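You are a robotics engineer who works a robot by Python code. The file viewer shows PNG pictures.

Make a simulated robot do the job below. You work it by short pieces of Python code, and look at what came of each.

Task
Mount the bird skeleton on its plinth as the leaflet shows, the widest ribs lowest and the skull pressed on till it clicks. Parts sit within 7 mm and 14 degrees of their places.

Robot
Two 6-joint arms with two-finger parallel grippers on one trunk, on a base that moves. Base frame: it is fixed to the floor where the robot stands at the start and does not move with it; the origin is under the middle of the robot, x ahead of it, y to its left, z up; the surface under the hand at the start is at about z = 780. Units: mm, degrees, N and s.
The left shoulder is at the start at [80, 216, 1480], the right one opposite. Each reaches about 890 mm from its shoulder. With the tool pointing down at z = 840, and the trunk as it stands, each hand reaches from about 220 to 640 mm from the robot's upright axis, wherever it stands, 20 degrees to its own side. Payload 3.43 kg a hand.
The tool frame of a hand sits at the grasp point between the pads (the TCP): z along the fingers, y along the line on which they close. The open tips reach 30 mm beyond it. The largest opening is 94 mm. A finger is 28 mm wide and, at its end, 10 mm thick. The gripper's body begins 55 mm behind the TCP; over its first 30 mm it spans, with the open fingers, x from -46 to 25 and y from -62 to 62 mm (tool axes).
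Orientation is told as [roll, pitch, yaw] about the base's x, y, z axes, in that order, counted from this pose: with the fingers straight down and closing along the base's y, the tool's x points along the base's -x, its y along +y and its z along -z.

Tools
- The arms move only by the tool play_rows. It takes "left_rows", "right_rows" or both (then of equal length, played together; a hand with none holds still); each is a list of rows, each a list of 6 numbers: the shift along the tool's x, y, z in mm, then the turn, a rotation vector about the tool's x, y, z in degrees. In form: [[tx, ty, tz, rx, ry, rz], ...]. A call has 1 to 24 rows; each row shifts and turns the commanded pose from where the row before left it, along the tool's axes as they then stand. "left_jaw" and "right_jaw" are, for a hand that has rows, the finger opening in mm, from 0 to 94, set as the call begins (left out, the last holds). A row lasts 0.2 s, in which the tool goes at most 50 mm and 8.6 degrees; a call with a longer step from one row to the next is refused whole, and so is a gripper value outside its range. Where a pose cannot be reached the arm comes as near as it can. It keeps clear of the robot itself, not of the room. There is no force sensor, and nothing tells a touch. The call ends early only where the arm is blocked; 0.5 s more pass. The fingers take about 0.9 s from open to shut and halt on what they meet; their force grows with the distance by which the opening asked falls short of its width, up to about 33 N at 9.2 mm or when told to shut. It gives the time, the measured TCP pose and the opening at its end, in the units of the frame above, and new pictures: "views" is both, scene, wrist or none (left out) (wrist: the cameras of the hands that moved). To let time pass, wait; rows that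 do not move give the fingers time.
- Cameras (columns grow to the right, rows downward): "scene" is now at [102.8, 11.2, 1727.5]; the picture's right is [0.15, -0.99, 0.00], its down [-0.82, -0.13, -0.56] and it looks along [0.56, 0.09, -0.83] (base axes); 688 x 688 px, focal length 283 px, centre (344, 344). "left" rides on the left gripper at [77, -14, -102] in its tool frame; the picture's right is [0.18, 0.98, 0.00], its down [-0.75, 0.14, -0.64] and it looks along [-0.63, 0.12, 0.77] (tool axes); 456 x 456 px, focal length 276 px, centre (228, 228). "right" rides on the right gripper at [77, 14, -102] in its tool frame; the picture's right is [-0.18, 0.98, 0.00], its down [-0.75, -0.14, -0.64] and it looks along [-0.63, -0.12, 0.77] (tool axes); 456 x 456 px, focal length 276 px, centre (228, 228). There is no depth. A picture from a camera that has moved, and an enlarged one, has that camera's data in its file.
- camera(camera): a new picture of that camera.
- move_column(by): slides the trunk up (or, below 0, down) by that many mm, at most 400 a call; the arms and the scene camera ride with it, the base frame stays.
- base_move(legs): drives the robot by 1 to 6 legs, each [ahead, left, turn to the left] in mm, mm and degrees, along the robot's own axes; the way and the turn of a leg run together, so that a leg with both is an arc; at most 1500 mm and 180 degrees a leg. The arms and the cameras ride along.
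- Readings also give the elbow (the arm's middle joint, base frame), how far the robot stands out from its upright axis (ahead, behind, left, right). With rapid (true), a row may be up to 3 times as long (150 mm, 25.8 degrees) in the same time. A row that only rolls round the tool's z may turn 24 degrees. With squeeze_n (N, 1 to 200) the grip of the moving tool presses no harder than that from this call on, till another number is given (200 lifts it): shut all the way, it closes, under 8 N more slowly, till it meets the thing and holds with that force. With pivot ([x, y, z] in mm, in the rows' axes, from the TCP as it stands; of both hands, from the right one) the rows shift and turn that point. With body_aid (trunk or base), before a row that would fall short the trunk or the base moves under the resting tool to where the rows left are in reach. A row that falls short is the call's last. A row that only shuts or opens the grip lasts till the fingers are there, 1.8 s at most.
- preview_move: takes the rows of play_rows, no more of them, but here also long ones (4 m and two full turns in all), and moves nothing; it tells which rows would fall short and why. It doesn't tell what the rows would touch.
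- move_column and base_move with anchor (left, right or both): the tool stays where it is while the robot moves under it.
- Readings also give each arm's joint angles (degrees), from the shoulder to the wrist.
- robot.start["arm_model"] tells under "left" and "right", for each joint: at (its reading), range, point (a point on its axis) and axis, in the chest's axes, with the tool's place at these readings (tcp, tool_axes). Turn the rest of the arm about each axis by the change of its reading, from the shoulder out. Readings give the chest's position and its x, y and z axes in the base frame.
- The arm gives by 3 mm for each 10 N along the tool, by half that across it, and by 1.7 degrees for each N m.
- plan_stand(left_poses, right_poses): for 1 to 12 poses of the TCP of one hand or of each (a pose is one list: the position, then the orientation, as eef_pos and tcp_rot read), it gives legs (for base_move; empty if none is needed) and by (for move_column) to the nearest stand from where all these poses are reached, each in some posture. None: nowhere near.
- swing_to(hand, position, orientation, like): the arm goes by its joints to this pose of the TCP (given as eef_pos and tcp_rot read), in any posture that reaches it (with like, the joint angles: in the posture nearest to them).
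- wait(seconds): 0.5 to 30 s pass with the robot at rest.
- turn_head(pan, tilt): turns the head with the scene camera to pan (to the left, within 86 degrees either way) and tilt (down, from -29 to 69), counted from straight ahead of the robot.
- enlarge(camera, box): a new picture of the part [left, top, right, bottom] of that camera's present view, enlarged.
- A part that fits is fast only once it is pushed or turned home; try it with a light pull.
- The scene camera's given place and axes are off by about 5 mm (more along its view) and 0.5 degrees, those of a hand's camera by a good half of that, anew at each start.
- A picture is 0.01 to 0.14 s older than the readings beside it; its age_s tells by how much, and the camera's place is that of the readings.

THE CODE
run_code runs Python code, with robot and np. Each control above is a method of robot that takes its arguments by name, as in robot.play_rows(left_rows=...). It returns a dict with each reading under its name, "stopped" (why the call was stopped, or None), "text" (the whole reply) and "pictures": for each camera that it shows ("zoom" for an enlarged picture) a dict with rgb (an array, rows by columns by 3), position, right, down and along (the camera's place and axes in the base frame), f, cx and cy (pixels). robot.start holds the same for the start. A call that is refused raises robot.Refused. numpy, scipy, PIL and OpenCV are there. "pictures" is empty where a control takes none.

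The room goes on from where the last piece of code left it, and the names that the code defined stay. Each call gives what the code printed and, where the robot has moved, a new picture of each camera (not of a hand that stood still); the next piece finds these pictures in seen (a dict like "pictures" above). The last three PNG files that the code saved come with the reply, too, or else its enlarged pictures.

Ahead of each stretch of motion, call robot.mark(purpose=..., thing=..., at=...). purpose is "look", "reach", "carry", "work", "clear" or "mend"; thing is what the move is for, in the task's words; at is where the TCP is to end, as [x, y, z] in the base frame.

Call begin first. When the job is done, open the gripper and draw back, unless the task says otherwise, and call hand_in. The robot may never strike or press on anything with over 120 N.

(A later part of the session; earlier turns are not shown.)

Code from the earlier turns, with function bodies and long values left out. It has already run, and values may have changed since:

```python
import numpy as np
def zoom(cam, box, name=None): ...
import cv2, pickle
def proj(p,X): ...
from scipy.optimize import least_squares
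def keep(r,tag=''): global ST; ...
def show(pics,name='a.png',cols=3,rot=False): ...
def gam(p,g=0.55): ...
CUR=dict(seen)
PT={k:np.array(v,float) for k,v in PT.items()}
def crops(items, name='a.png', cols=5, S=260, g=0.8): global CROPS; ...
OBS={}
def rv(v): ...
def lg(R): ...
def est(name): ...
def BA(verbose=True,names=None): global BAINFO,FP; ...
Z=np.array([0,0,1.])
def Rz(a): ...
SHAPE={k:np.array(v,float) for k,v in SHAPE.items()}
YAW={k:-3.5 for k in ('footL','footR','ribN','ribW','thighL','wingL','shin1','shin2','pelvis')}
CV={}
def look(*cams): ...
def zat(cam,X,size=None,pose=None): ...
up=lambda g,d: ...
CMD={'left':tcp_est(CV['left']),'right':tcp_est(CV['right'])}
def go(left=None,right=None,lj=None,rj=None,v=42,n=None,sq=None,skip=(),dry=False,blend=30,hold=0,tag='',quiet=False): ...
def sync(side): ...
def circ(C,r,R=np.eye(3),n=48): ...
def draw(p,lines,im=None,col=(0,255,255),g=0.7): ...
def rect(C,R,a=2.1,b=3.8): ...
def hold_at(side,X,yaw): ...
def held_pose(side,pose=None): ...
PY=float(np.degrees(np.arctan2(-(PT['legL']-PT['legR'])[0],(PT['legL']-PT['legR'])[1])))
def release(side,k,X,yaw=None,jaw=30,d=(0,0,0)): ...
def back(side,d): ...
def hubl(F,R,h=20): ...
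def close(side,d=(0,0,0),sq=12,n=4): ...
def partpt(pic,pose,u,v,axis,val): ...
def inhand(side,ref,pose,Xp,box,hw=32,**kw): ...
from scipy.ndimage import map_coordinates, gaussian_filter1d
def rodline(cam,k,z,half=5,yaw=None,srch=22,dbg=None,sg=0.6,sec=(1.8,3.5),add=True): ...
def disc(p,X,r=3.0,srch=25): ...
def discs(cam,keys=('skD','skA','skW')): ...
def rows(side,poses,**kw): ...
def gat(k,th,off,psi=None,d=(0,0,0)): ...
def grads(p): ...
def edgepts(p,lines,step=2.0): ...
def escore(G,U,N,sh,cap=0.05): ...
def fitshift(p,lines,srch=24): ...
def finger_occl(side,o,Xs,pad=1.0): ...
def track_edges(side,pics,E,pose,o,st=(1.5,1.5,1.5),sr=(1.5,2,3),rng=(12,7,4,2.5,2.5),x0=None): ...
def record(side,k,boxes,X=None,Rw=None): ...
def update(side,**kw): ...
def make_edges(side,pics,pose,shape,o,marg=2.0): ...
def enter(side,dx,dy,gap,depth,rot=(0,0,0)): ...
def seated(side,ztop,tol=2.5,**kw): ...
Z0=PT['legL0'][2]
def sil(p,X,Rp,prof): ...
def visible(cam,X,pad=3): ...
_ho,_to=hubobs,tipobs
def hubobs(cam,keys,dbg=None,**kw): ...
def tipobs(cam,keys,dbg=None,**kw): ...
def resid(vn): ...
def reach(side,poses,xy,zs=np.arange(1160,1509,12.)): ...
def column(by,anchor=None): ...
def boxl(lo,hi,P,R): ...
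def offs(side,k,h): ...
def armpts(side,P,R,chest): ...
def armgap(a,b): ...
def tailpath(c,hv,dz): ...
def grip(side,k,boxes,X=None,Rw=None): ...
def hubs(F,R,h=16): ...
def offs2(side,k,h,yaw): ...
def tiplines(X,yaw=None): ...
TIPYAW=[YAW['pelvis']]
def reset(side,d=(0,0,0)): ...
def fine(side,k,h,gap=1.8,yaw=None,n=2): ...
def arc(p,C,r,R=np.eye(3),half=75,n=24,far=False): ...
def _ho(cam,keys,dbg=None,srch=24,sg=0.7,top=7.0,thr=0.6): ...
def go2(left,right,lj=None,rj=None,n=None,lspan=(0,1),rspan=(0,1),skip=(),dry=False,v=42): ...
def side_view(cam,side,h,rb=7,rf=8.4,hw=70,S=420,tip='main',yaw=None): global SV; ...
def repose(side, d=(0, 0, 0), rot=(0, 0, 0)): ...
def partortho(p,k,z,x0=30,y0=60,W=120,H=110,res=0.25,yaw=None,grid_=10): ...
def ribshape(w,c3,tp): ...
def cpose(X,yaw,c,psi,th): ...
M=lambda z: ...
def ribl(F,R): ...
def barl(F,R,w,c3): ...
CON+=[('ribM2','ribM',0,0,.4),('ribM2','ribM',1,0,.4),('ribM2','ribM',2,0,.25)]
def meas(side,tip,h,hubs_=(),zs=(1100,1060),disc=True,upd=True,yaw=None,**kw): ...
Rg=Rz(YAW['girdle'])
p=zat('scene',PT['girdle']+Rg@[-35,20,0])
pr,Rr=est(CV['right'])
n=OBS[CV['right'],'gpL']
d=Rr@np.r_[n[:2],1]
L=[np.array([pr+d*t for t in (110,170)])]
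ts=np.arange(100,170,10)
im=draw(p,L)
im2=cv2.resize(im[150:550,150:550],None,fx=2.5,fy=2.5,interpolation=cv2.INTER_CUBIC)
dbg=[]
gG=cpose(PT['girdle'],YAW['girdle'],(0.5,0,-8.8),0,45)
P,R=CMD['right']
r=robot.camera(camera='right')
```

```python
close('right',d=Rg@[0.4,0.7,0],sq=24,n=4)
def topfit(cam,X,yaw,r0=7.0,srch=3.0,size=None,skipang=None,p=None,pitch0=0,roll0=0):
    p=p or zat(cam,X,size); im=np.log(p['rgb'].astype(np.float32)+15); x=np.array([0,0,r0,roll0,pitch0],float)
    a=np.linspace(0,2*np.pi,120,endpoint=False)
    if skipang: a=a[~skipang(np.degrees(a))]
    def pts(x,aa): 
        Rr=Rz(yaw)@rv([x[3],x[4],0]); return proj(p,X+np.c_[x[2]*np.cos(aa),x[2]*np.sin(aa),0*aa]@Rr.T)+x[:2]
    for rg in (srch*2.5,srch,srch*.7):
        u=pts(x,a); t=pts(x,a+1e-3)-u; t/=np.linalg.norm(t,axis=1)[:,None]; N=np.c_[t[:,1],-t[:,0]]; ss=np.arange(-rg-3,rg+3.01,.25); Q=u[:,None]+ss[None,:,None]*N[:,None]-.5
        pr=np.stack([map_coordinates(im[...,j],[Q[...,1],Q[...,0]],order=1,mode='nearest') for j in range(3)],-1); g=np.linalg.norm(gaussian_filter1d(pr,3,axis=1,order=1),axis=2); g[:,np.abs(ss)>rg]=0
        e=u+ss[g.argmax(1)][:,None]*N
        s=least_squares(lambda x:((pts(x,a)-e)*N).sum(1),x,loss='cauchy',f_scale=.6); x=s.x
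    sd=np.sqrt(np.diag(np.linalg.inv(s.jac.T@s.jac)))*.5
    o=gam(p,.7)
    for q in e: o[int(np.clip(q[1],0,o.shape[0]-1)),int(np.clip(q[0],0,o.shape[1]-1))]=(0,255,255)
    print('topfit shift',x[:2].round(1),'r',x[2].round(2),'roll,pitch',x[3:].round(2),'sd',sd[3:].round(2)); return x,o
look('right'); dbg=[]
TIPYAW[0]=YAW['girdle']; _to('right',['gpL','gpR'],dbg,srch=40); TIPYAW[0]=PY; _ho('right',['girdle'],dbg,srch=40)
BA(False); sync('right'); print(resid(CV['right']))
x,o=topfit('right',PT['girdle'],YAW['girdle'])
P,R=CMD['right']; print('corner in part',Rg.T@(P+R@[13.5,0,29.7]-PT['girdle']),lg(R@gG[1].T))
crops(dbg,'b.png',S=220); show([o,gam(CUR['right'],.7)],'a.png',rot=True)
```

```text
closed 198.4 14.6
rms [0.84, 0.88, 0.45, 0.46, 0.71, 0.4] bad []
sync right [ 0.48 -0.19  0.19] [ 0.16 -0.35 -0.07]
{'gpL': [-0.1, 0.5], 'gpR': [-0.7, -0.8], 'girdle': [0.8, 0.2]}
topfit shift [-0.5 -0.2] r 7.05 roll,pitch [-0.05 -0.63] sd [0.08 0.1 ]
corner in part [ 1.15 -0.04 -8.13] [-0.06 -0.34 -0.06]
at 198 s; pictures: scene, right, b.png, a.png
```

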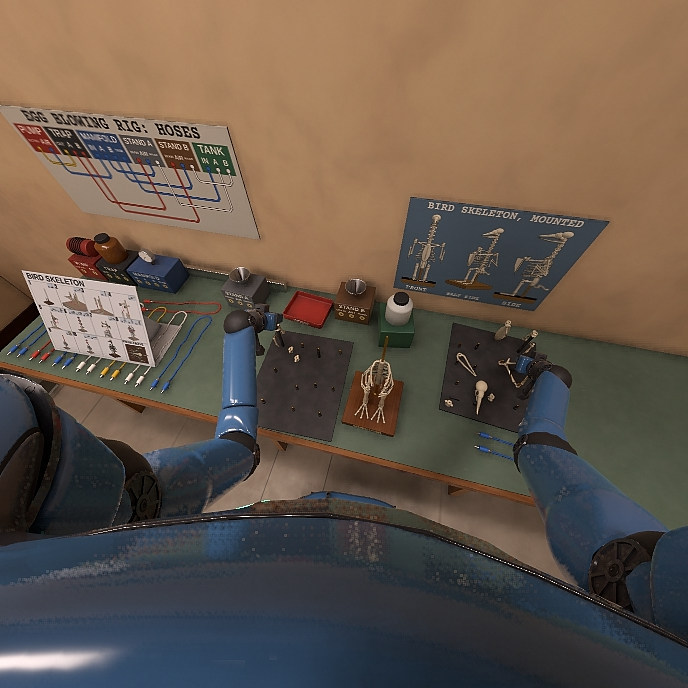

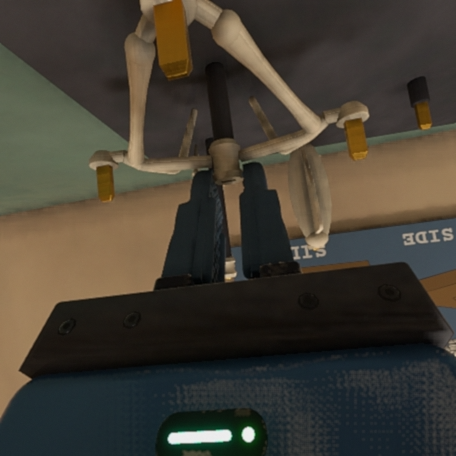

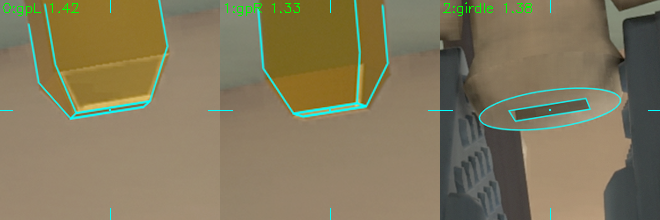

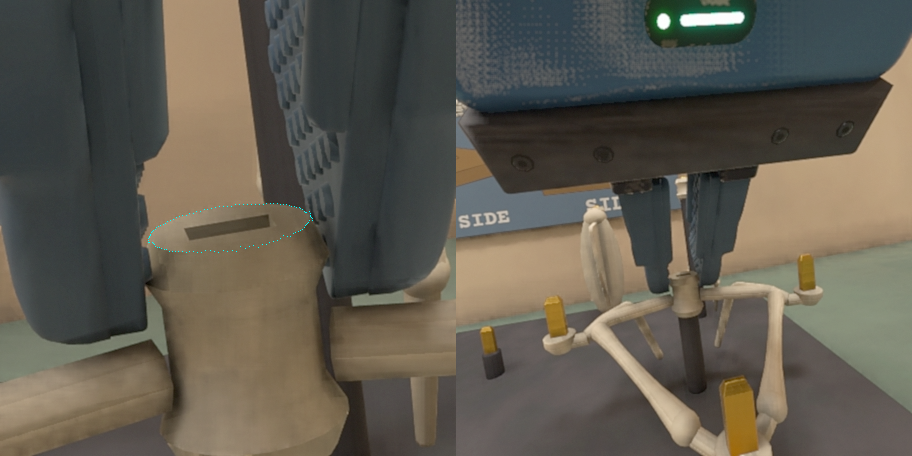

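```python
SHAPE['girdle']=np.vstack([SHAPE['girdle'],[[-15,60,3,4],[-15,-60,3,4],[-81,0,-7,4]]])
grip('right','girdle',[[80,90,230,240],[230,70,390,230],[120,0,260,140]],X=PT['girdle']+Rg@[0.3,0,0],Rw=Rz(-9.8)@rv([0,-0.6,0]))
for k in ('gpL','gpR'): print(k,(Rz(-9.8)@rv([0,-0.6,0])).T@(PT[k]-PT['girdle']))
robot.mark(purpose='carry',thing='shoulder girdle',at=hold_at('right',M(Z0+230),PY)[0].round(1).tolist())
go(right=[(*up(CMD['right'],28),10),(CMD['right'][0]+[-8,14,62],CMD['right'][1])],skip=('post_girdle',),n=5)
ims=update('right',st=(.7,.7,.7),sr=(2,3,2)); show(ims,'a.png',rot=True)
```

```text
in hand [ 8.31  0.04 23.38] [0.28 0.09 0.09]
gpL [-14.77  59.89   4.03]
gpR [-14.91 -59.79   3.87]
right joint margin 14.7  {}
right t 199.9 read-cmd [0.74 0.91 0.39] [-0.13  0.07  0.02] open 14.6 chest z 1445.0
in-hand change [ 0.02  0.   -0.03 -0.   -0.18 -0.02] sd [0.05 0.03 0.04 0.04 0.05 0.03] n 4766 of 5077
at 200 s; pictures: scene, right, a.png
```

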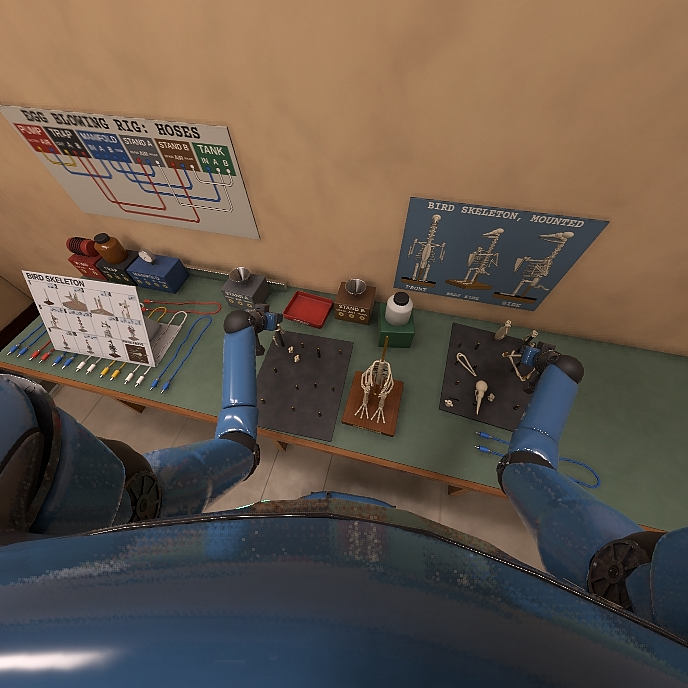

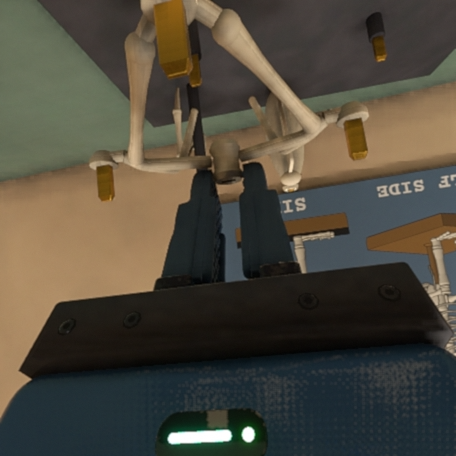

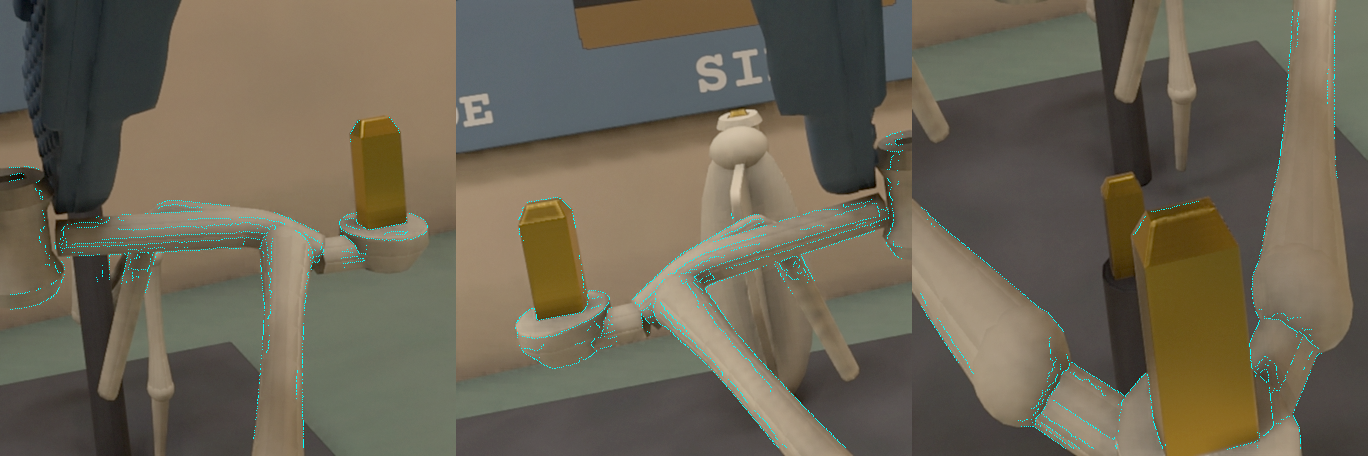

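```python
hv=hold_at('right',PT['main']+Z*(22+6),PY)
path=[(*hold_at('right',[690,-130,1060],-9),70),(*hold_at('right',PT['main']+Rz(PY)@[3,-105,44],PY),35),(*hold_at('right',PT['main']+Rz(PY)@[0,0,44],PY),12),hv]
go(right=path,skip=('post_girdle',),dry=True)
X,Rp=held_pose('right'); look('right'); sync('right'); X,Rp=held_pose('right'); p=zat('right',X-Z*11)
show([draw(p,hubl(X,Rp,22)+[circ(X-Rp[:,2]*22,7,Rp)])],'a.png',rot=True)
```

```text
right joint margin 6.3  {'held': (4.5, 'main', 0.99)}
rows 19 {'right': (585, array([ 6.3, 37.6, 30.9,  0.2,  0.1,  0.2]))} every row is in reach
sync right [-0.93  0.39  0.64] [-0.26  0.01  0.  ]
at 200 s; pictures: scene, a.png
```

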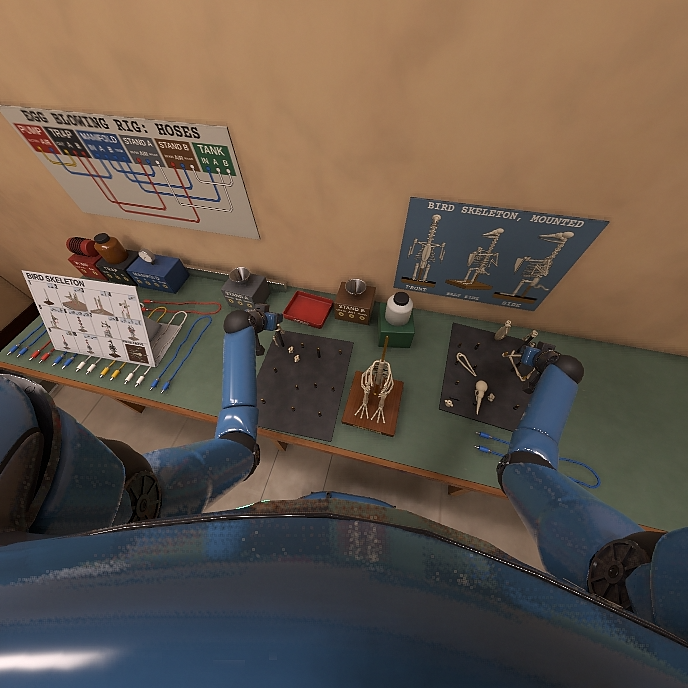

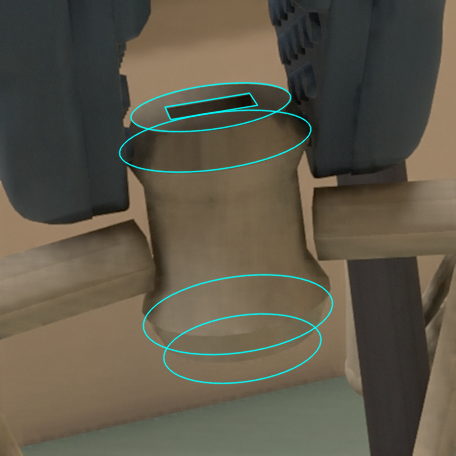

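```python
hv=hold_at('right',PT['main']+Z*(20+6),PY)
path=[(*hold_at('right',[690,-130,1060],-9),70),(*hold_at('right',PT['main']+Rz(PY)@[3,-105,42],PY),35),(*hold_at('right',PT['main']+Rz(PY)@[0,0,42],PY),12),hv]
go(right=path,skip=('post_girdle',))
meas('right','main',20,['jaw'],zs=(1112,),st=(.7,.7,.7))
side_view('right','right',20)
```

```text
right joint margin 6.5  {'held': (2.5, 'main', 0.99)}
right t 204.1 read-cmd [ 2.38  0.39 -0.31] [ 0.04  0.26 -0.43] open 14.6 chest z 1445.0
discs ['skW']
rms [0.84, 0.88, 0.45, 0.44, 0.7, 0.4] bad []
sync right [ 2.4  -0.13  0.59] [ 0.12  0.25 -0.39]
in-hand change [ 0.12 -0.02 -0.09 -0.01 -0.17  0.01] sd [0.06 0.03 0.04 0.04 0.05 0.03] n 4653 of 5077
offs (array([2.31, 0.14, 6.61]), array([ 0.08,  0.27, -0.36])) [0.27 0.08 0.15]
B px [218.51 274.55] tip px [172.42  28.66] per mm xyz [[5.5, 13.1], [33.3, -6.2], [4.3, 32.3]] ray [ 0.91 -0.1  -0.39] [0. 0.]
at 204 s; pictures: scene, right, b.png, c.png, a.png
```

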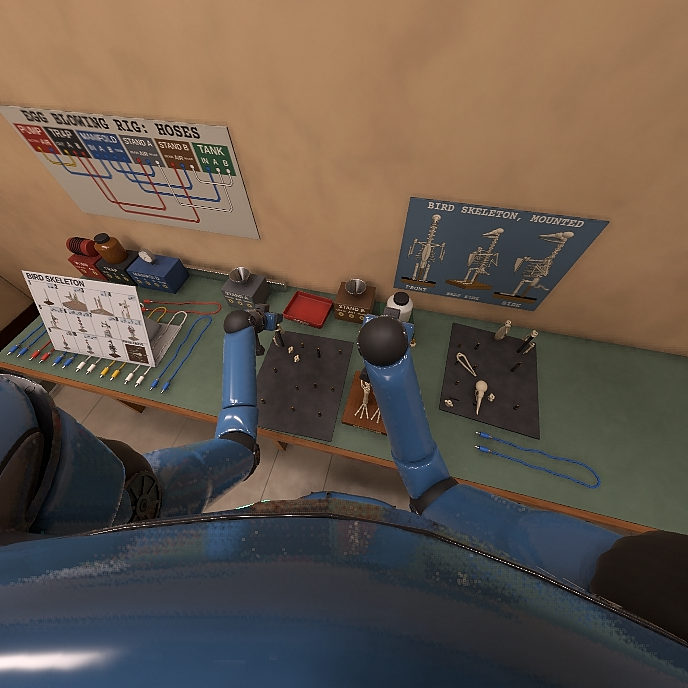

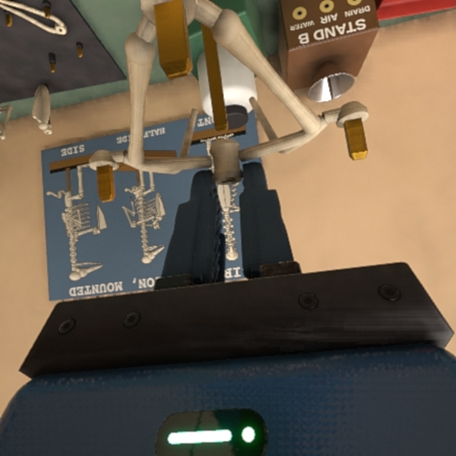

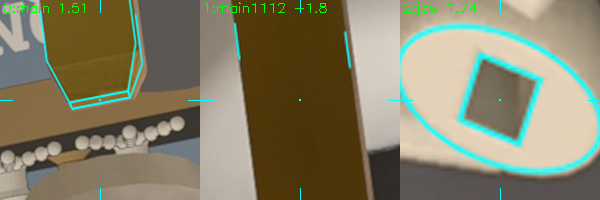

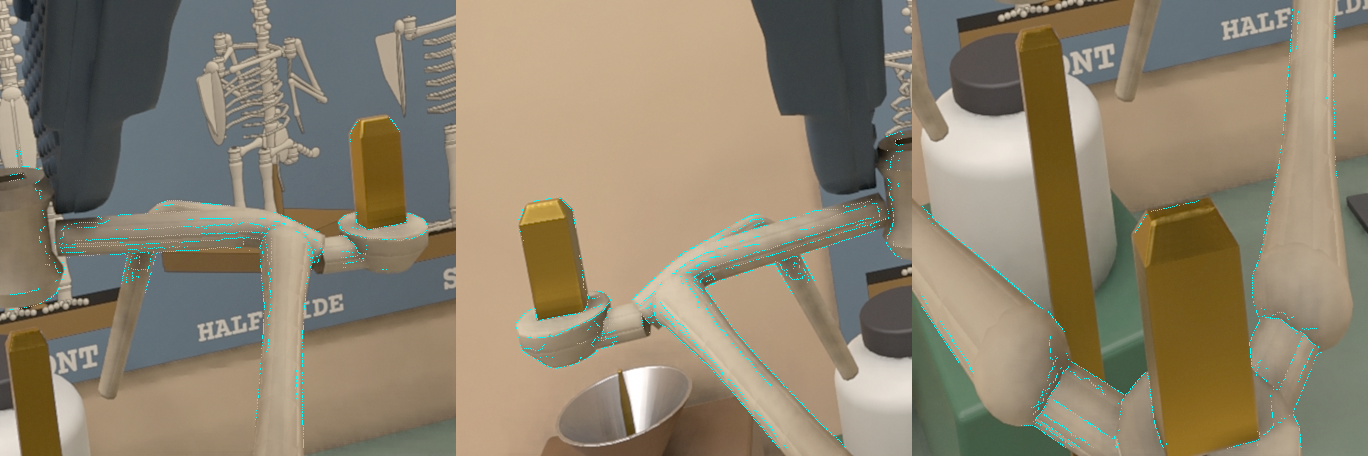

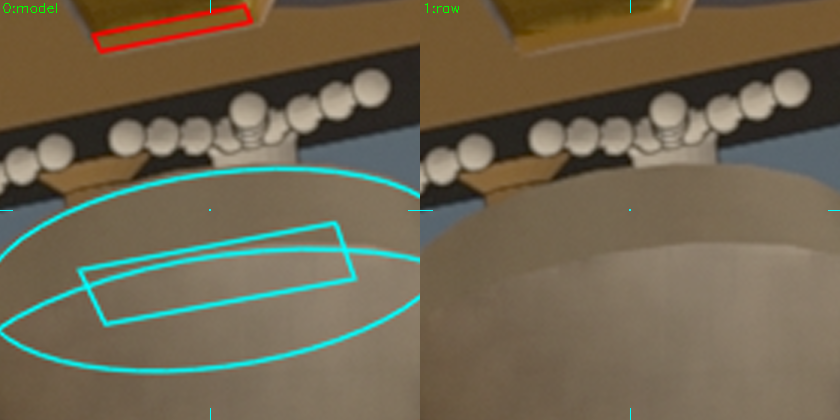

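```python
def ins(side,tip,h,hubs_=(),zs=(),gap=2.4,depth=8,yaw=None,dofine=True,tipv=True,disc=True,tol=(1.0,1.2),**kw):
    yaw_=PY if yaw is None else yaw
    if dofine: fine(side,tip,h,gap=gap,yaw=yaw)
    look(side); dbg=[]
    if tipv: tipobs(side,[tip],dbg)
    for z in zs: rodline(side,tip,z,dbg=dbg,half=3)
    if disc: discs(side)
    hubobs(side,list(hubs_),dbg); BA(False); sync(side); e,tl=offs2(side,tip,h,yaw_); print('before entry',e,tl)
    side_view(side,side,h,tip=tip,yaw=yaw)
    if abs(e[0])<tol[0] and abs(e[1])<tol[1] and e[2]<5:
        enter(side,-e[0],-e[1],e[2],depth); look(side)
        for z in zs: rodline(side,tip,z,dbg=dbg,half=3)
        if disc: discs(side)
        hubobs(side,list(hubs_)); BA(False); sync(side); ims=update(side,**dict(dict(st=(.7,.7,.7),sr=(1.5,2,2)),**kw)); print('after entry',offs2(side,tip,h,yaw_)); show(ims,'c.png',rot=True)
    if dbg: crops(dbg,'b.png',S=200)
ins('right','main',20,['jaw'],zs=(1112,))
```

```text
right t 204.9 read-cmd [0.39 1.55 0.25] [ 0.21 -0.05  0.3 ] open 14.6  
discs ['skW']
rms [0.84, 0.89, 0.45, 0.43, 0.7, 0.41] bad []
sync right [0.51 0.08 0.74] [ 0.21 -0.12  0.19]
before entry [0.54 0.32 3.26] [ 0.23 -0.09  0.19]
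B px [218.75 274.69] tip px [191.11 163.99] per mm xyz [[5.2, 13.0], [33.3, -6.2], [4.4, 32.4]] ray [ 0.92 -0.09 -0.39] [0. 0.]
right t 206.2 read-cmd [ 0.06 -0.78 -1.33] [ 0.03 -0.15 -0.12] open 14.6  
discs ['skA', 'skW']
rms [0.85, 0.89, 0.45, 0.43, 0.69, 0.41] bad []
sync right [ 0.39 -0.16 -1.13] [ 0.04 -0.23  0.  ]
in-hand change [ 0.15 -0.03 -0.1   0.   -0.18  0.02] sd [0.06 0.03 0.04 0.04 0.05 0.03] n 4608 of 5077
after entry (array([ 0.62, -0.05, -9.1 ]), array([ 0.3 , -0.32,  0.2 ]))
at 206 s; pictures: scene, right, a.png, c.png, b.png
```

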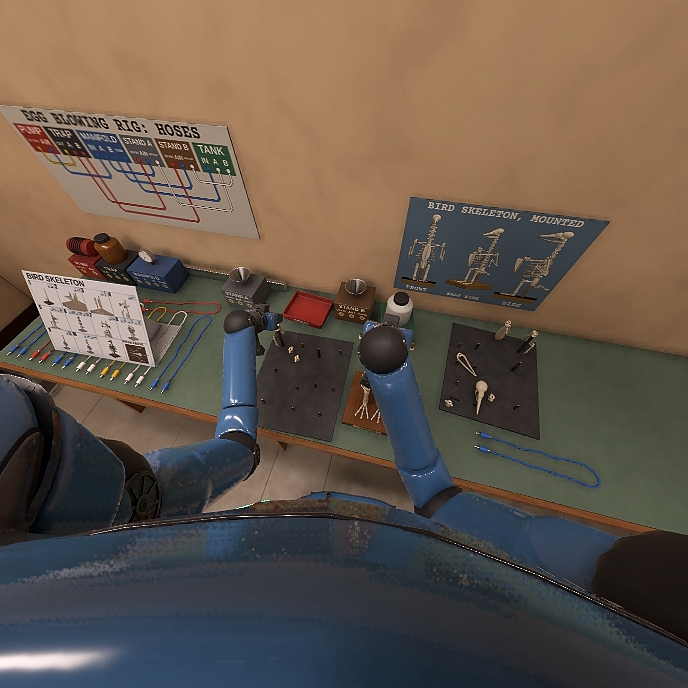

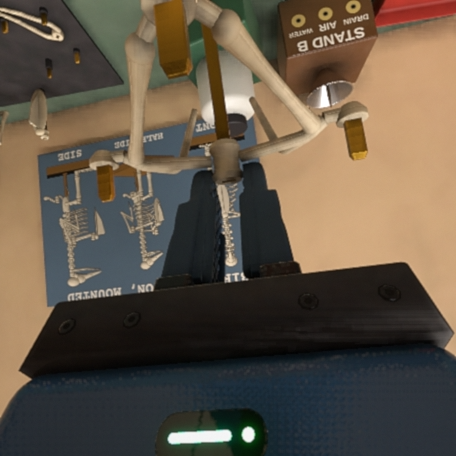

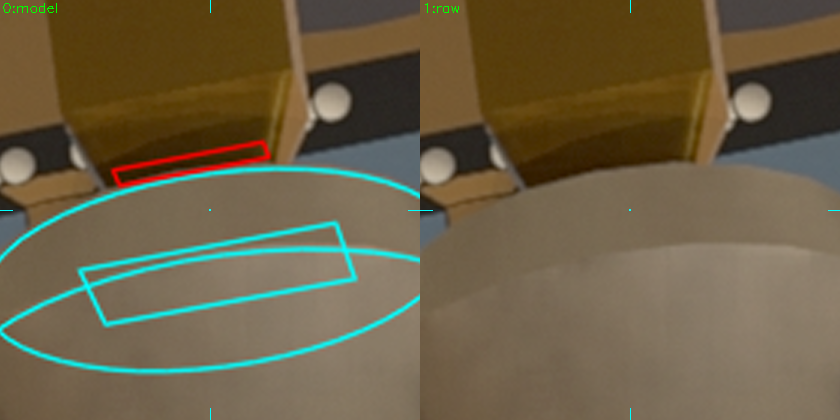

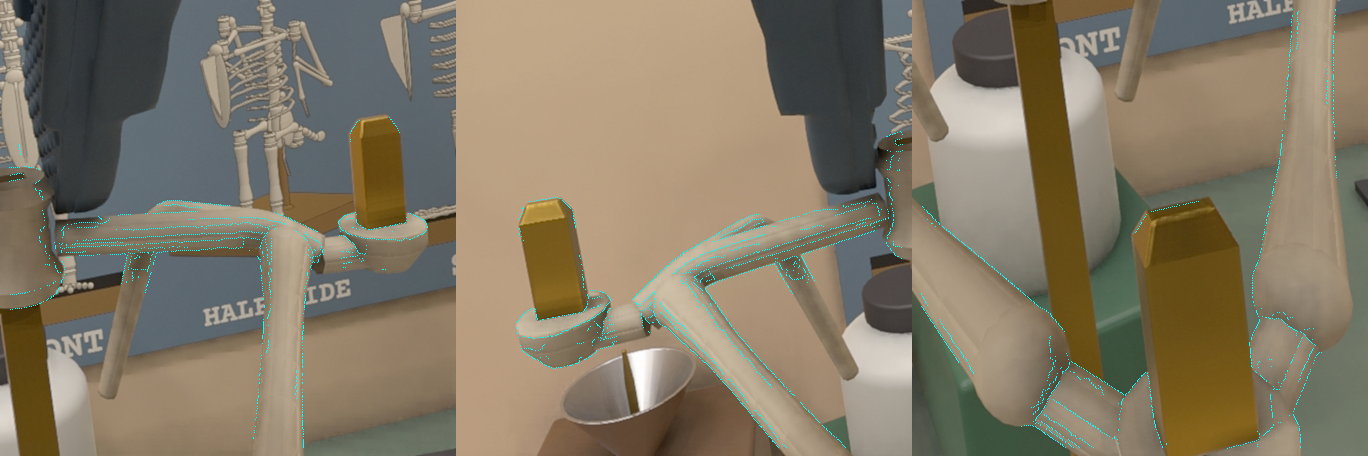

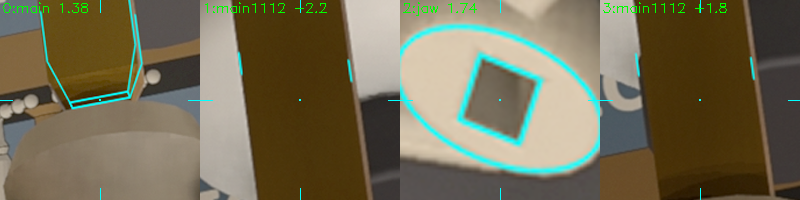

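```python
seat=hold_at('right',M(Z0+227.5),PY)
go(right=[seat],skip=('main',),v=22)
look('right'); discs('right'); dbg=[]
BA(False); sync('right'); ims=update('right',st=(1,.7,1.5))
X,Rp=held_pose('right'); print('top above Z0',X[2]-Z0,X[:2]-PT['main'][:2],lg(Rp@Rz(PY).T))
z=zoom('right',[165,85,285,205]); show([gam(z,.7)]+ims[:1],'a.png',rot=True)
```

```text
right joint margin 13.4  {'tipA': (7.3, 'ribN', 0.96), 'tipB': (7.2, 'ribN', 0.96), 'held': (-8.0, 'ribN', 0.96)}
right t 207.9 read-cmd [-0.49 -0.27  1.54] [0.16 0.05 0.14] open 14.6 chest z 1444.1
discs ['skD', 'skA', 'skW']
rms [0.85, 0.89, 0.45, 0.44, 0.7, 0.41] bad []
sync right [0.13 0.01 1.57] [ 0.1  -0.    0.09]
in-hand change [ 0.15 -0.01 -0.1  -0.   -0.17  0.02] sd [0.06 0.03 0.04 0.04 0.05 0.03] n 4524 of 5077
top above Z0 229.07267765995186 [0.13 0.08] [ 0.1  -0.    0.09]
at 208 s; pictures: scene, right, a.png
```

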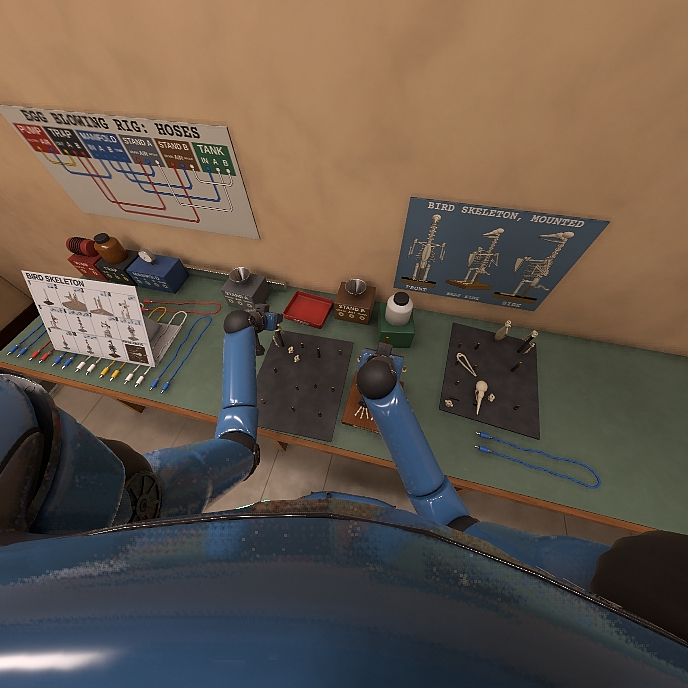

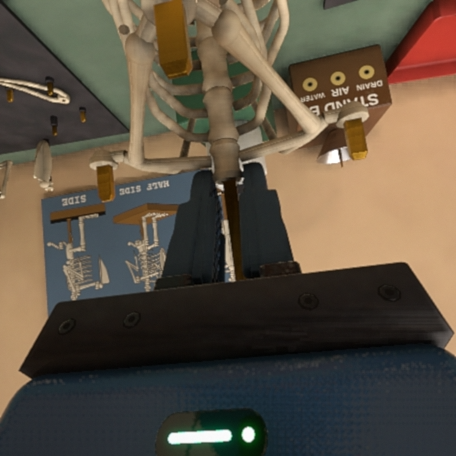

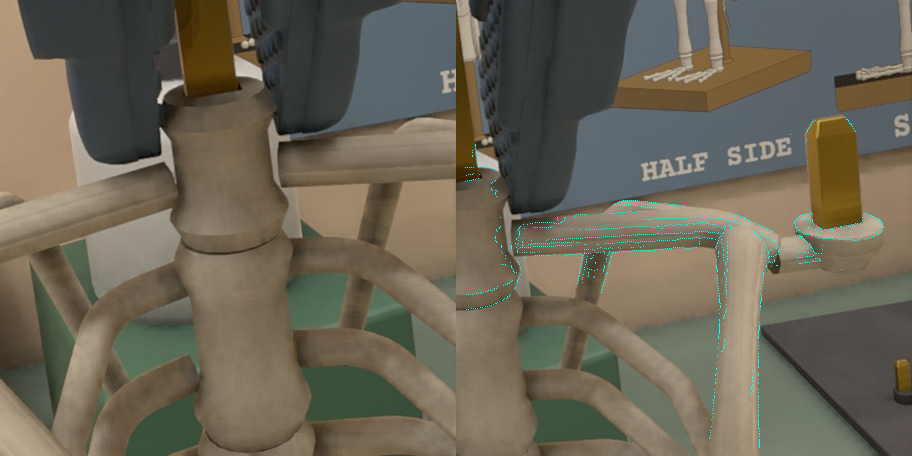

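```python
release('right','girdle',M(Z0+228.3),jaw=32,d=(0,0,-0.5))
Rb=Rz(PY); G=M(Z0+228.3)
PT['wpL']=G+Rb@[-15,60,3.6]; PT['wpR']=G+Rb@[-15,-60,3.6]; PT['kp']=G+Rb@[-81,0,-9]
look('right'); dbg=[]; discs('right'); _to('right',['wpL','wpR'],dbg,srch=40); _to('right',['kp'],dbg,srch=90)
crops(dbg,'b.png',S=300)
xy=ST['chest position'][:2]
for th in (35,45,52,60):
  for psi in (0,):
    c=(1,0,-8); g=cpose(PT['wingR'],-10.4,c,psi,th); X=PT['wpR']-Z*2; g2=cpose(PT['keel'],-10.4,c,psi,th); X2=PT['kp']-Z*2
    print(psi,th,'wing',reach('right',[g,up(g,30)],xy),reach('right',[cpose(X,PY,c,psi,th),cpose(X+Z*35,PY,c,psi,th)],xy),'keel',reach('right',[g2,up(g2,30)],xy),reach('right',[cpose(X2,PY,c,psi,th),cpose(X2+Z*35,PY,c,psi,th)],xy))
```

```text
released 209.0 32.1
discs ['skD', 'skA', 'skW']
0 35 wing 1160-1364(24) 1388-1508(24) keel 1160-1316(21) 1400-1508(7)
0 45 wing 1160-1400(31) 1316-1508(20) keel 1160-1364(28) NO(2)
0 52 wing 1160-1412(34) 1292-1508(17) keel 1160-1388(32) NO(-2)
0 60 wing 1160-1412(37) 1304-1508(14) keel 1160-1388(34) NO(-5)
at 209 s; pictures: scene, right, b.png
```

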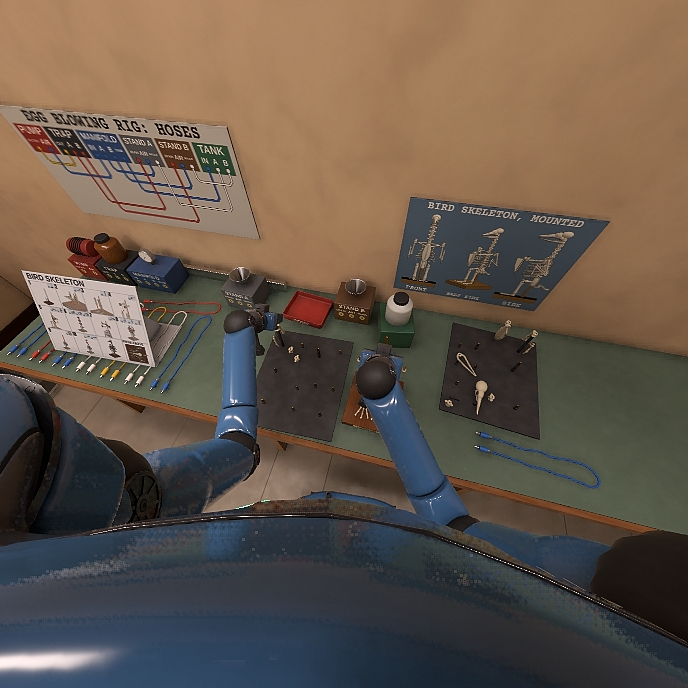

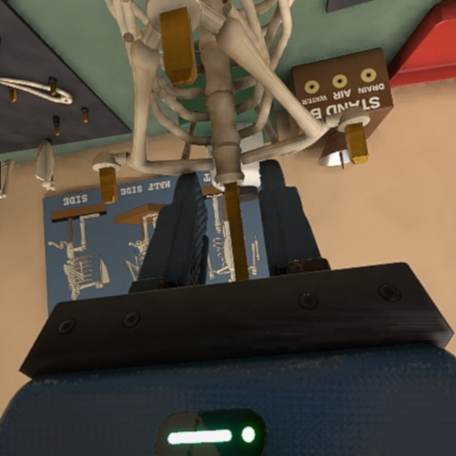

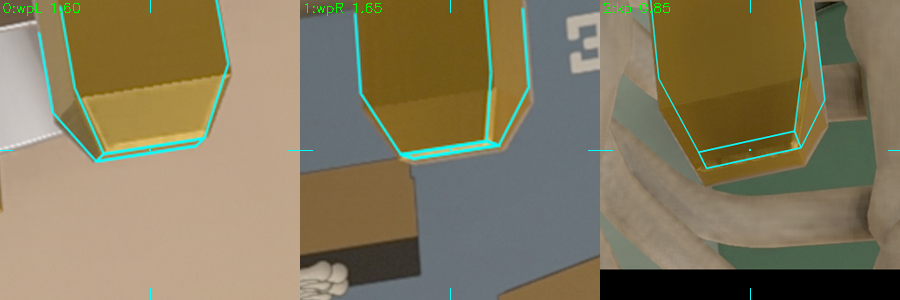

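```python
def setray(cam,k):
    pr,Rr=est(CV[cam]); n=OBS[CV[cam],k]; d=Rr@np.r_[n[:2],1]; d/=np.linalg.norm(d); PT[k]=pr+d*((PT[k]-pr)@d)
dbg=[]; setray('right','kp'); _to('right',['kp'],dbg,srch=30); setray('right','kp'); print(Rb.T@(PT['kp']-G))
look('left'); discs('left'); 
p=zat('left',PT['wingL']-Z*6)
x,o=topfit('left',PT['wingL'],-3,r0=6.3,srch=4,p=p,skipang=lambda a:(a<35)|(a>325))
show([o,gam(zoom('left',[170,0,320,150]),.7)],'a.png',rot=True); crops(dbg,'b.png',S=300)
```

```text
[-78.94  -1.28  -5.69]
discs ['skD']
topfit shift [ 2.  -1.6] r 5.63 roll,pitch [2.22 3.82] sd [0.26 0.29]
at 209 s; pictures: a.png, b.png
```

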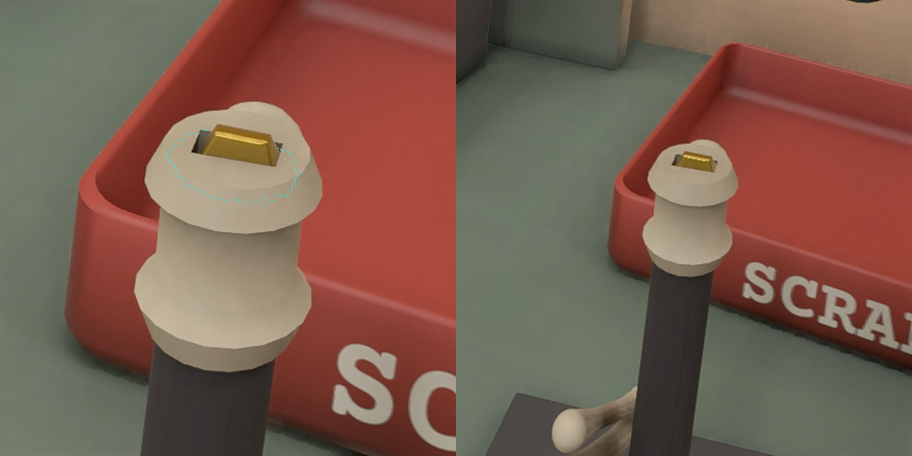

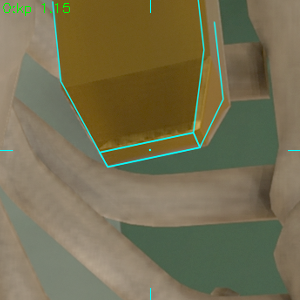

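```python
def hubfit(p,X,yaw,circs,srch=4.,x0=None,sX=0.5,sg=(0.15,0.3),rect_=False,occl=None):
    # circs: (z,r,half-angle about the direction to the camera that is visible)
    im=np.log(p['rgb'].astype(np.float32)+15); n=len(circs); d=Rz(yaw).T@(p['position']-X); a0=np.arctan2(d[1],d[0])
    x=np.zeros(5+2*n) if x0 is None else np.r_[x0,np.zeros(2*n)]
    A=[a0+np.radians(np.arange(-c[2],c[2]+1,3.)) for c in circs]; ray=(X-p['position'])/np.linalg.norm(X-p['position']); e1=np.cross(ray,Z); e1/=np.linalg.norm(e1); e2=np.cross(e1,ray)
    def pose(x): return X+x[0]*ray+x[1]*e1+x[2]*e2,Rz(yaw)@rv([x[3],x[4],0])
    def p3(x,da=0):
        T,Rr=pose(x); return np.vstack([T+np.c_[(c[1]+x[5+2*i])*np.cos(a+da),(c[1]+x[5+2*i])*np.sin(a+da),0*a+c[0]+(x[6+2*i] if c[0] else 0)]@Rr.T for i,(c,a) in enumerate(zip(circs,A))])
    ok=np.ones(sum(len(a) for a in A),bool) if occl is None else ~occl(p3(x))
    for rg in (srch*2.5,srch,srch*.7):
        u=proj(p,p3(x)); t=proj(p,p3(x,1e-3))-u; t/=np.linalg.norm(t,axis=1)[:,None]; N=np.c_[t[:,1],-t[:,0]]; ss=np.arange(-rg-3,rg+3.01,.25); Q=u[:,None]+ss[None,:,None]*N[:,None]-.5
        pr=np.stack([map_coordinates(im[...,j],[Q[...,1],Q[...,0]],order=1,mode='nearest') for j in range(3)],-1); pr=gaussian_filter1d(pr,1,axis=0); g=np.linalg.norm(gaussian_filter1d(pr,4,axis=1,order=1),axis=2); g[:,np.abs(ss)>rg]=0
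        e=u+ss[g.argmax(1)][:,None]*N
        def f(x):
            r=((proj(p,p3(x))-e)*N).sum(1)[ok]; return np.r_[np.sign(r)*.8*np.sqrt(np.log1p((r/.8)**2))/1.0,x[0]/sX,x[1:3]/2,x[3:5]/5,x[5::2]/sg[0],x[6::2]/sg[1]]
        s=least_squares(f,x); x=s.x
    sd=np.sqrt(np.diag(np.linalg.inv(s.jac.T@s.jac))); o=gam(p,.7)
    for q in e[ok]: o[int(np.clip(q[1],0,o.shape[0]-1)),int(np.clip(q[0],0,o.shape[1]-1))]=(0,255,255)
    for q in proj(p,p3(x))[ok][::2]: o[int(np.clip(q[1],0,o.shape[0]-1)),int(np.clip(q[0],0,o.shape[1]-1))]=(255,0,0)
    print('hubfit shift',x[:3].round(2),'roll,pitch',x[3:5].round(2),'sd',sd[3:5].round(2),'circles',[(round(c[0]+(x[6+2*i] if c[0] else 0),2),round(c[1]+x[5+2*i],2)) for i,c in enumerate(circs)]); return pose(x),o
WC=[(0,6.1,120),(-2.5,7.6,100),(-13.5,7.6,100),(-16,6.1,55)]
(T,Rr),o=hubfit(p,PT['wingL'],-3,WC,sg=(.5,.8),srch=5)
show([o,draw(p,[rect(T,Rr)]+[circ(T+Rr[:,2]*c[0],c[1],Rr) for c in WC])],'a.png',rot=True)
```

```text
hubfit shift [-0.09 -0.03  1.25] roll,pitch [-1.96  2.09] sd [0.09 0.29] circles [(0, np.float64(6.42)), (np.float64(-2.98), np.float64(7.83)), (np.float64(-15.83), np.float64(6.62)), (np.float64(-16.03), np.float64(6.4))]
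at 209 s; pictures: a.png
```

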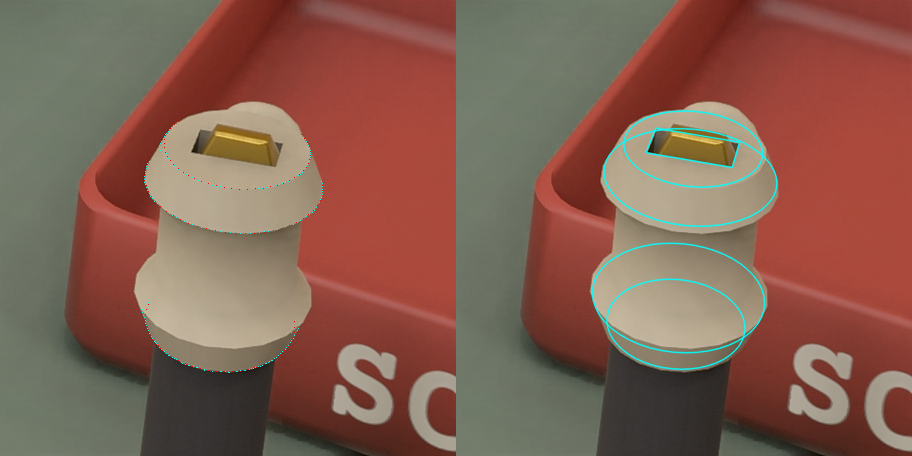

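```python
WC=[(0,6.42,110),(-3,7.83,100),(-13,7.83,100),(-16,6.42,55)]
def addobs(cam,k,p,T,sg=0.7):
    u=proj(p,T); OBS[CV[cam],k]=np.r_[(u[0]-p['cx'])/p['f'],(u[1]-p['cy'])/p['f'],sg]
(T,Rr),o=hubfit(p,PT['wingL'],-3,WC,srch=2.5,x0=[0,0,1.25,-2,2])
addobs('left','wingL',p,T); OBS.pop((CV['left'].replace(CV['left'],'l85'),'wingL'),None); print([k for k in OBS if k[1]=='wingL'])
for k in ('wpL','wpR'): setray('right',k)
CON.extend([('wpL','wpR',2,0,0.7)])
BA(False); sync('left'); sync('right'); print(PT['wingL'])
for k in ('wpL','wpR','kp'): print(k,Rb.T@(PT[k]-G))
show([o],'a.png',rot=True)
gW=cpose(PT['wingL'],-3,(0,0,-8.5),0,45); gWR=cpose(PT['wingR'],-10.4,(0,0,-8.5),0,45)
RW=[(*back('right',55),25),(np.array([700,-130,1110.]),gWR[1],70),up(gWR,123)]
go2([gW],RW,lspan=(0.4,0.95),dry=True)
```

```text
hubfit shift [ 0.02 -0.03  1.23] roll,pitch [-2.03  2.53] sd [0.09 0.28] circles [(0, np.float64(6.45)), (np.float64(-3.01), np.float64(7.83)), (np.float64(-12.94), np.float64(7.83)), (np.float64(-15.99), np.float64(6.39))]
[('s0', 'wingL'), ('s1', 'wingL'), ('s2', 'wingL'), ('s3', 'wingL'), ('l38', 'wingL'), ('s78', 'wingL'), ('s80', 'wingL'), ('s81', 'wingL'), ('l86', 'wingL'), ('l95', 'wingL')]
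rms [0.85, 0.89, 0.45, 0.44, 0.71, 0.41] bad []
sync left [ 0.56  0.05 -1.33] [-0.08  0.07 -0.08]
sync right [-1.27 -0.58 -1.4 ] [-0.46  0.2   0.01]
[777.76 515.44 906.8 ]
wpL [-14.66  59.63   3.91]
wpR [-15.04 -60.     3.91]
kp [-78.66  -1.21  -5.32]
left joint margin 37.1  {}
right joint margin 9.8  {'tipA': (-0.6, 'main', 0.13), 'tipB': (1.6, 'girdle', 0.0)}
rows 20 arm gap 192 at 2 every row is in reach
at 209 s; pictures: scene, a.png
```

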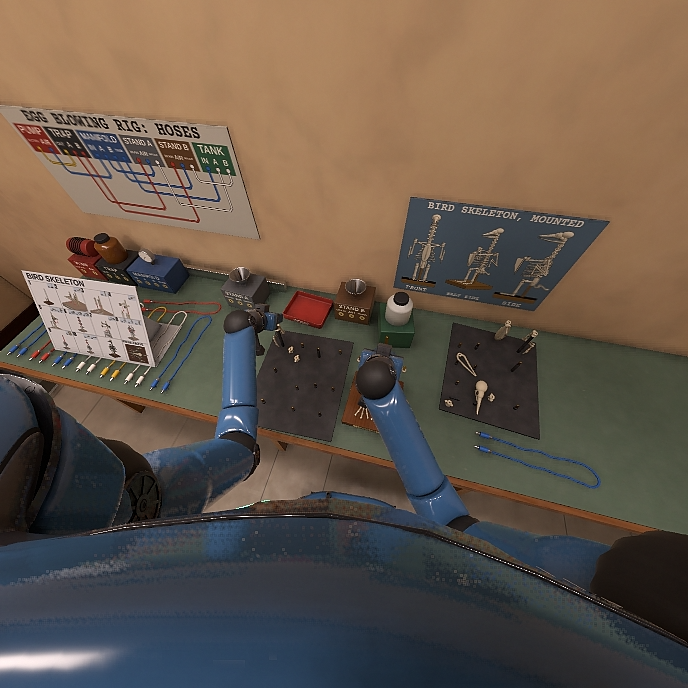

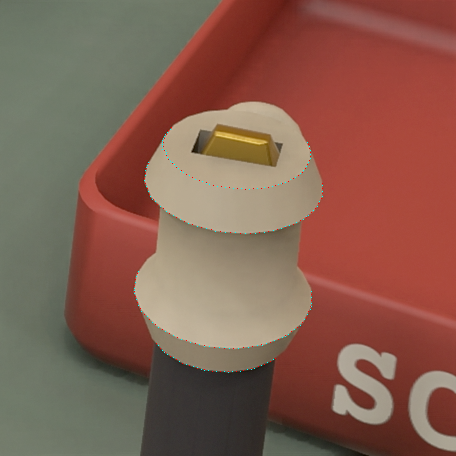

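```python
b=back('right',60)
RW=[(*b,22),(b[0]+[0,-90,15],b[1],50),up(gWR,123)]
go2([gW],RW,lspan=(0.4,0.95),dry=True)
```

```text
left joint margin 37.1  {}
right joint margin 9.0  {'tipA': (1.0, 'girdle', 0.0), 'tipB': (1.6, 'girdle', 0.0)}
rows 21 arm gap 191 at 2 every row is in reach
at 209 s; pictures: scene
```

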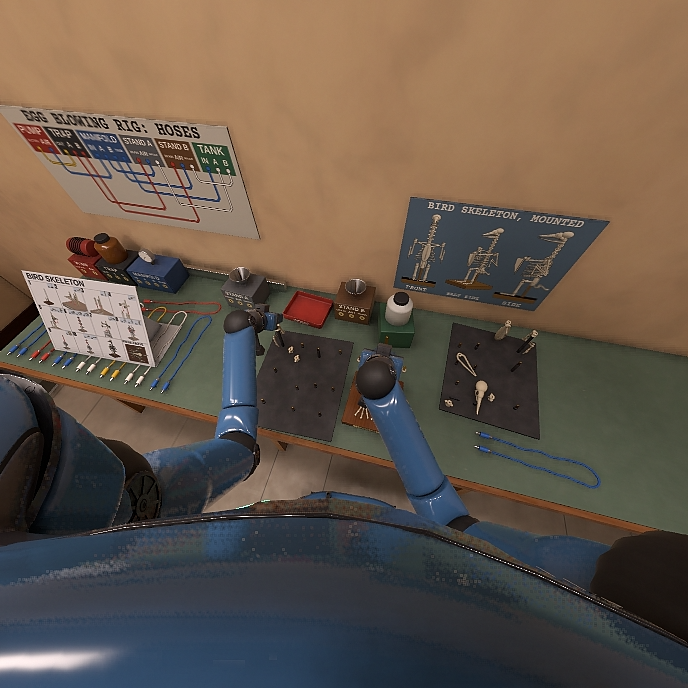

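```python
robot.mark(purpose='reach',thing='wing',at=gW[0].round(1).tolist())
go2([gW],RW,lspan=(0.4,0.95))
look('left','right','scene'); dbg=[]
discs('left'); discs('scene'); p=zat('left',PT['wingL']-Z*6)
(T,Rr),o=hubfit(p,PT['wingL'],-3,WC,srch=5,x0=[0,0,0,-2,2.5],sg=(.05,.1)); addobs('left','wingL',p,T)
tipobs('scene',['main'],dbg); _to('scene',['wpL','wpR','kp'],dbg,srch=12); hubobs('scene',['vA','vC','jaw'])
hubobs('right',['keel','wingR'],dbg,top=6.4)
BA(False); sync('left'); sync('right')
for k in ('wpL','wpR','kp'): print(k,Rb.T@(PT[k]-G))
P,R=CMD['left']; print('corner in part',Rz(-3).T@(P+R@[13.5,0,29.7]-PT['wingL']))
show([o,gam(zat('scene',G-Z*20),.8)[::-1,::-1]],'a.png',rot=True); crops(dbg,'b.png',S=220)
```

```text
left joint margin 37.1  {}
right joint margin 9.0  {'tipA': (1.0, 'girdle', 0.0), 'tipB': (1.6, 'girdle', 0.0)}
rows 21 arm gap 191 at 2 every row is in reach
left t 213.5 read-cmd [-0.52 -1.13  1.55] [-0.  -0.1  0.4] open 35.8
right t 213.5 read-cmd [ 0.29 -0.83 -0.95] [ 0.21 -0.04 -0.09] open 31.5
discs ['skD']
discs ['skD', 'skA', 'skW']
hubfit shift [-0.1   0.93  0.13] roll,pitch [-2.04  2.41] sd [0.08 0.19] circles [(0, np.float64(6.43)), (np.float64(-3.0), np.float64(7.83)), (np.float64(-12.98), np.float64(7.83)), (np.float64(-16.03), np.float64(6.42))]
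rms [0.84, 0.89, 0.44, 0.45, 0.72, 0.41] bad []
sync left [-0.25  0.29  0.61] [ 0.02 -0.15  0.33]
sync right [ 0.17 -0.08 -1.19] [ 0.17 -0.09 -0.11]
wpL [-14.56  59.71   3.92]
wpR [-14.35 -60.21   3.78]
kp [-81.6   -0.34  -3.14]
corner in part [-0.25  0.47 -7.83]
at 214 s; pictures: scene, right, left, a.png, b.png
```

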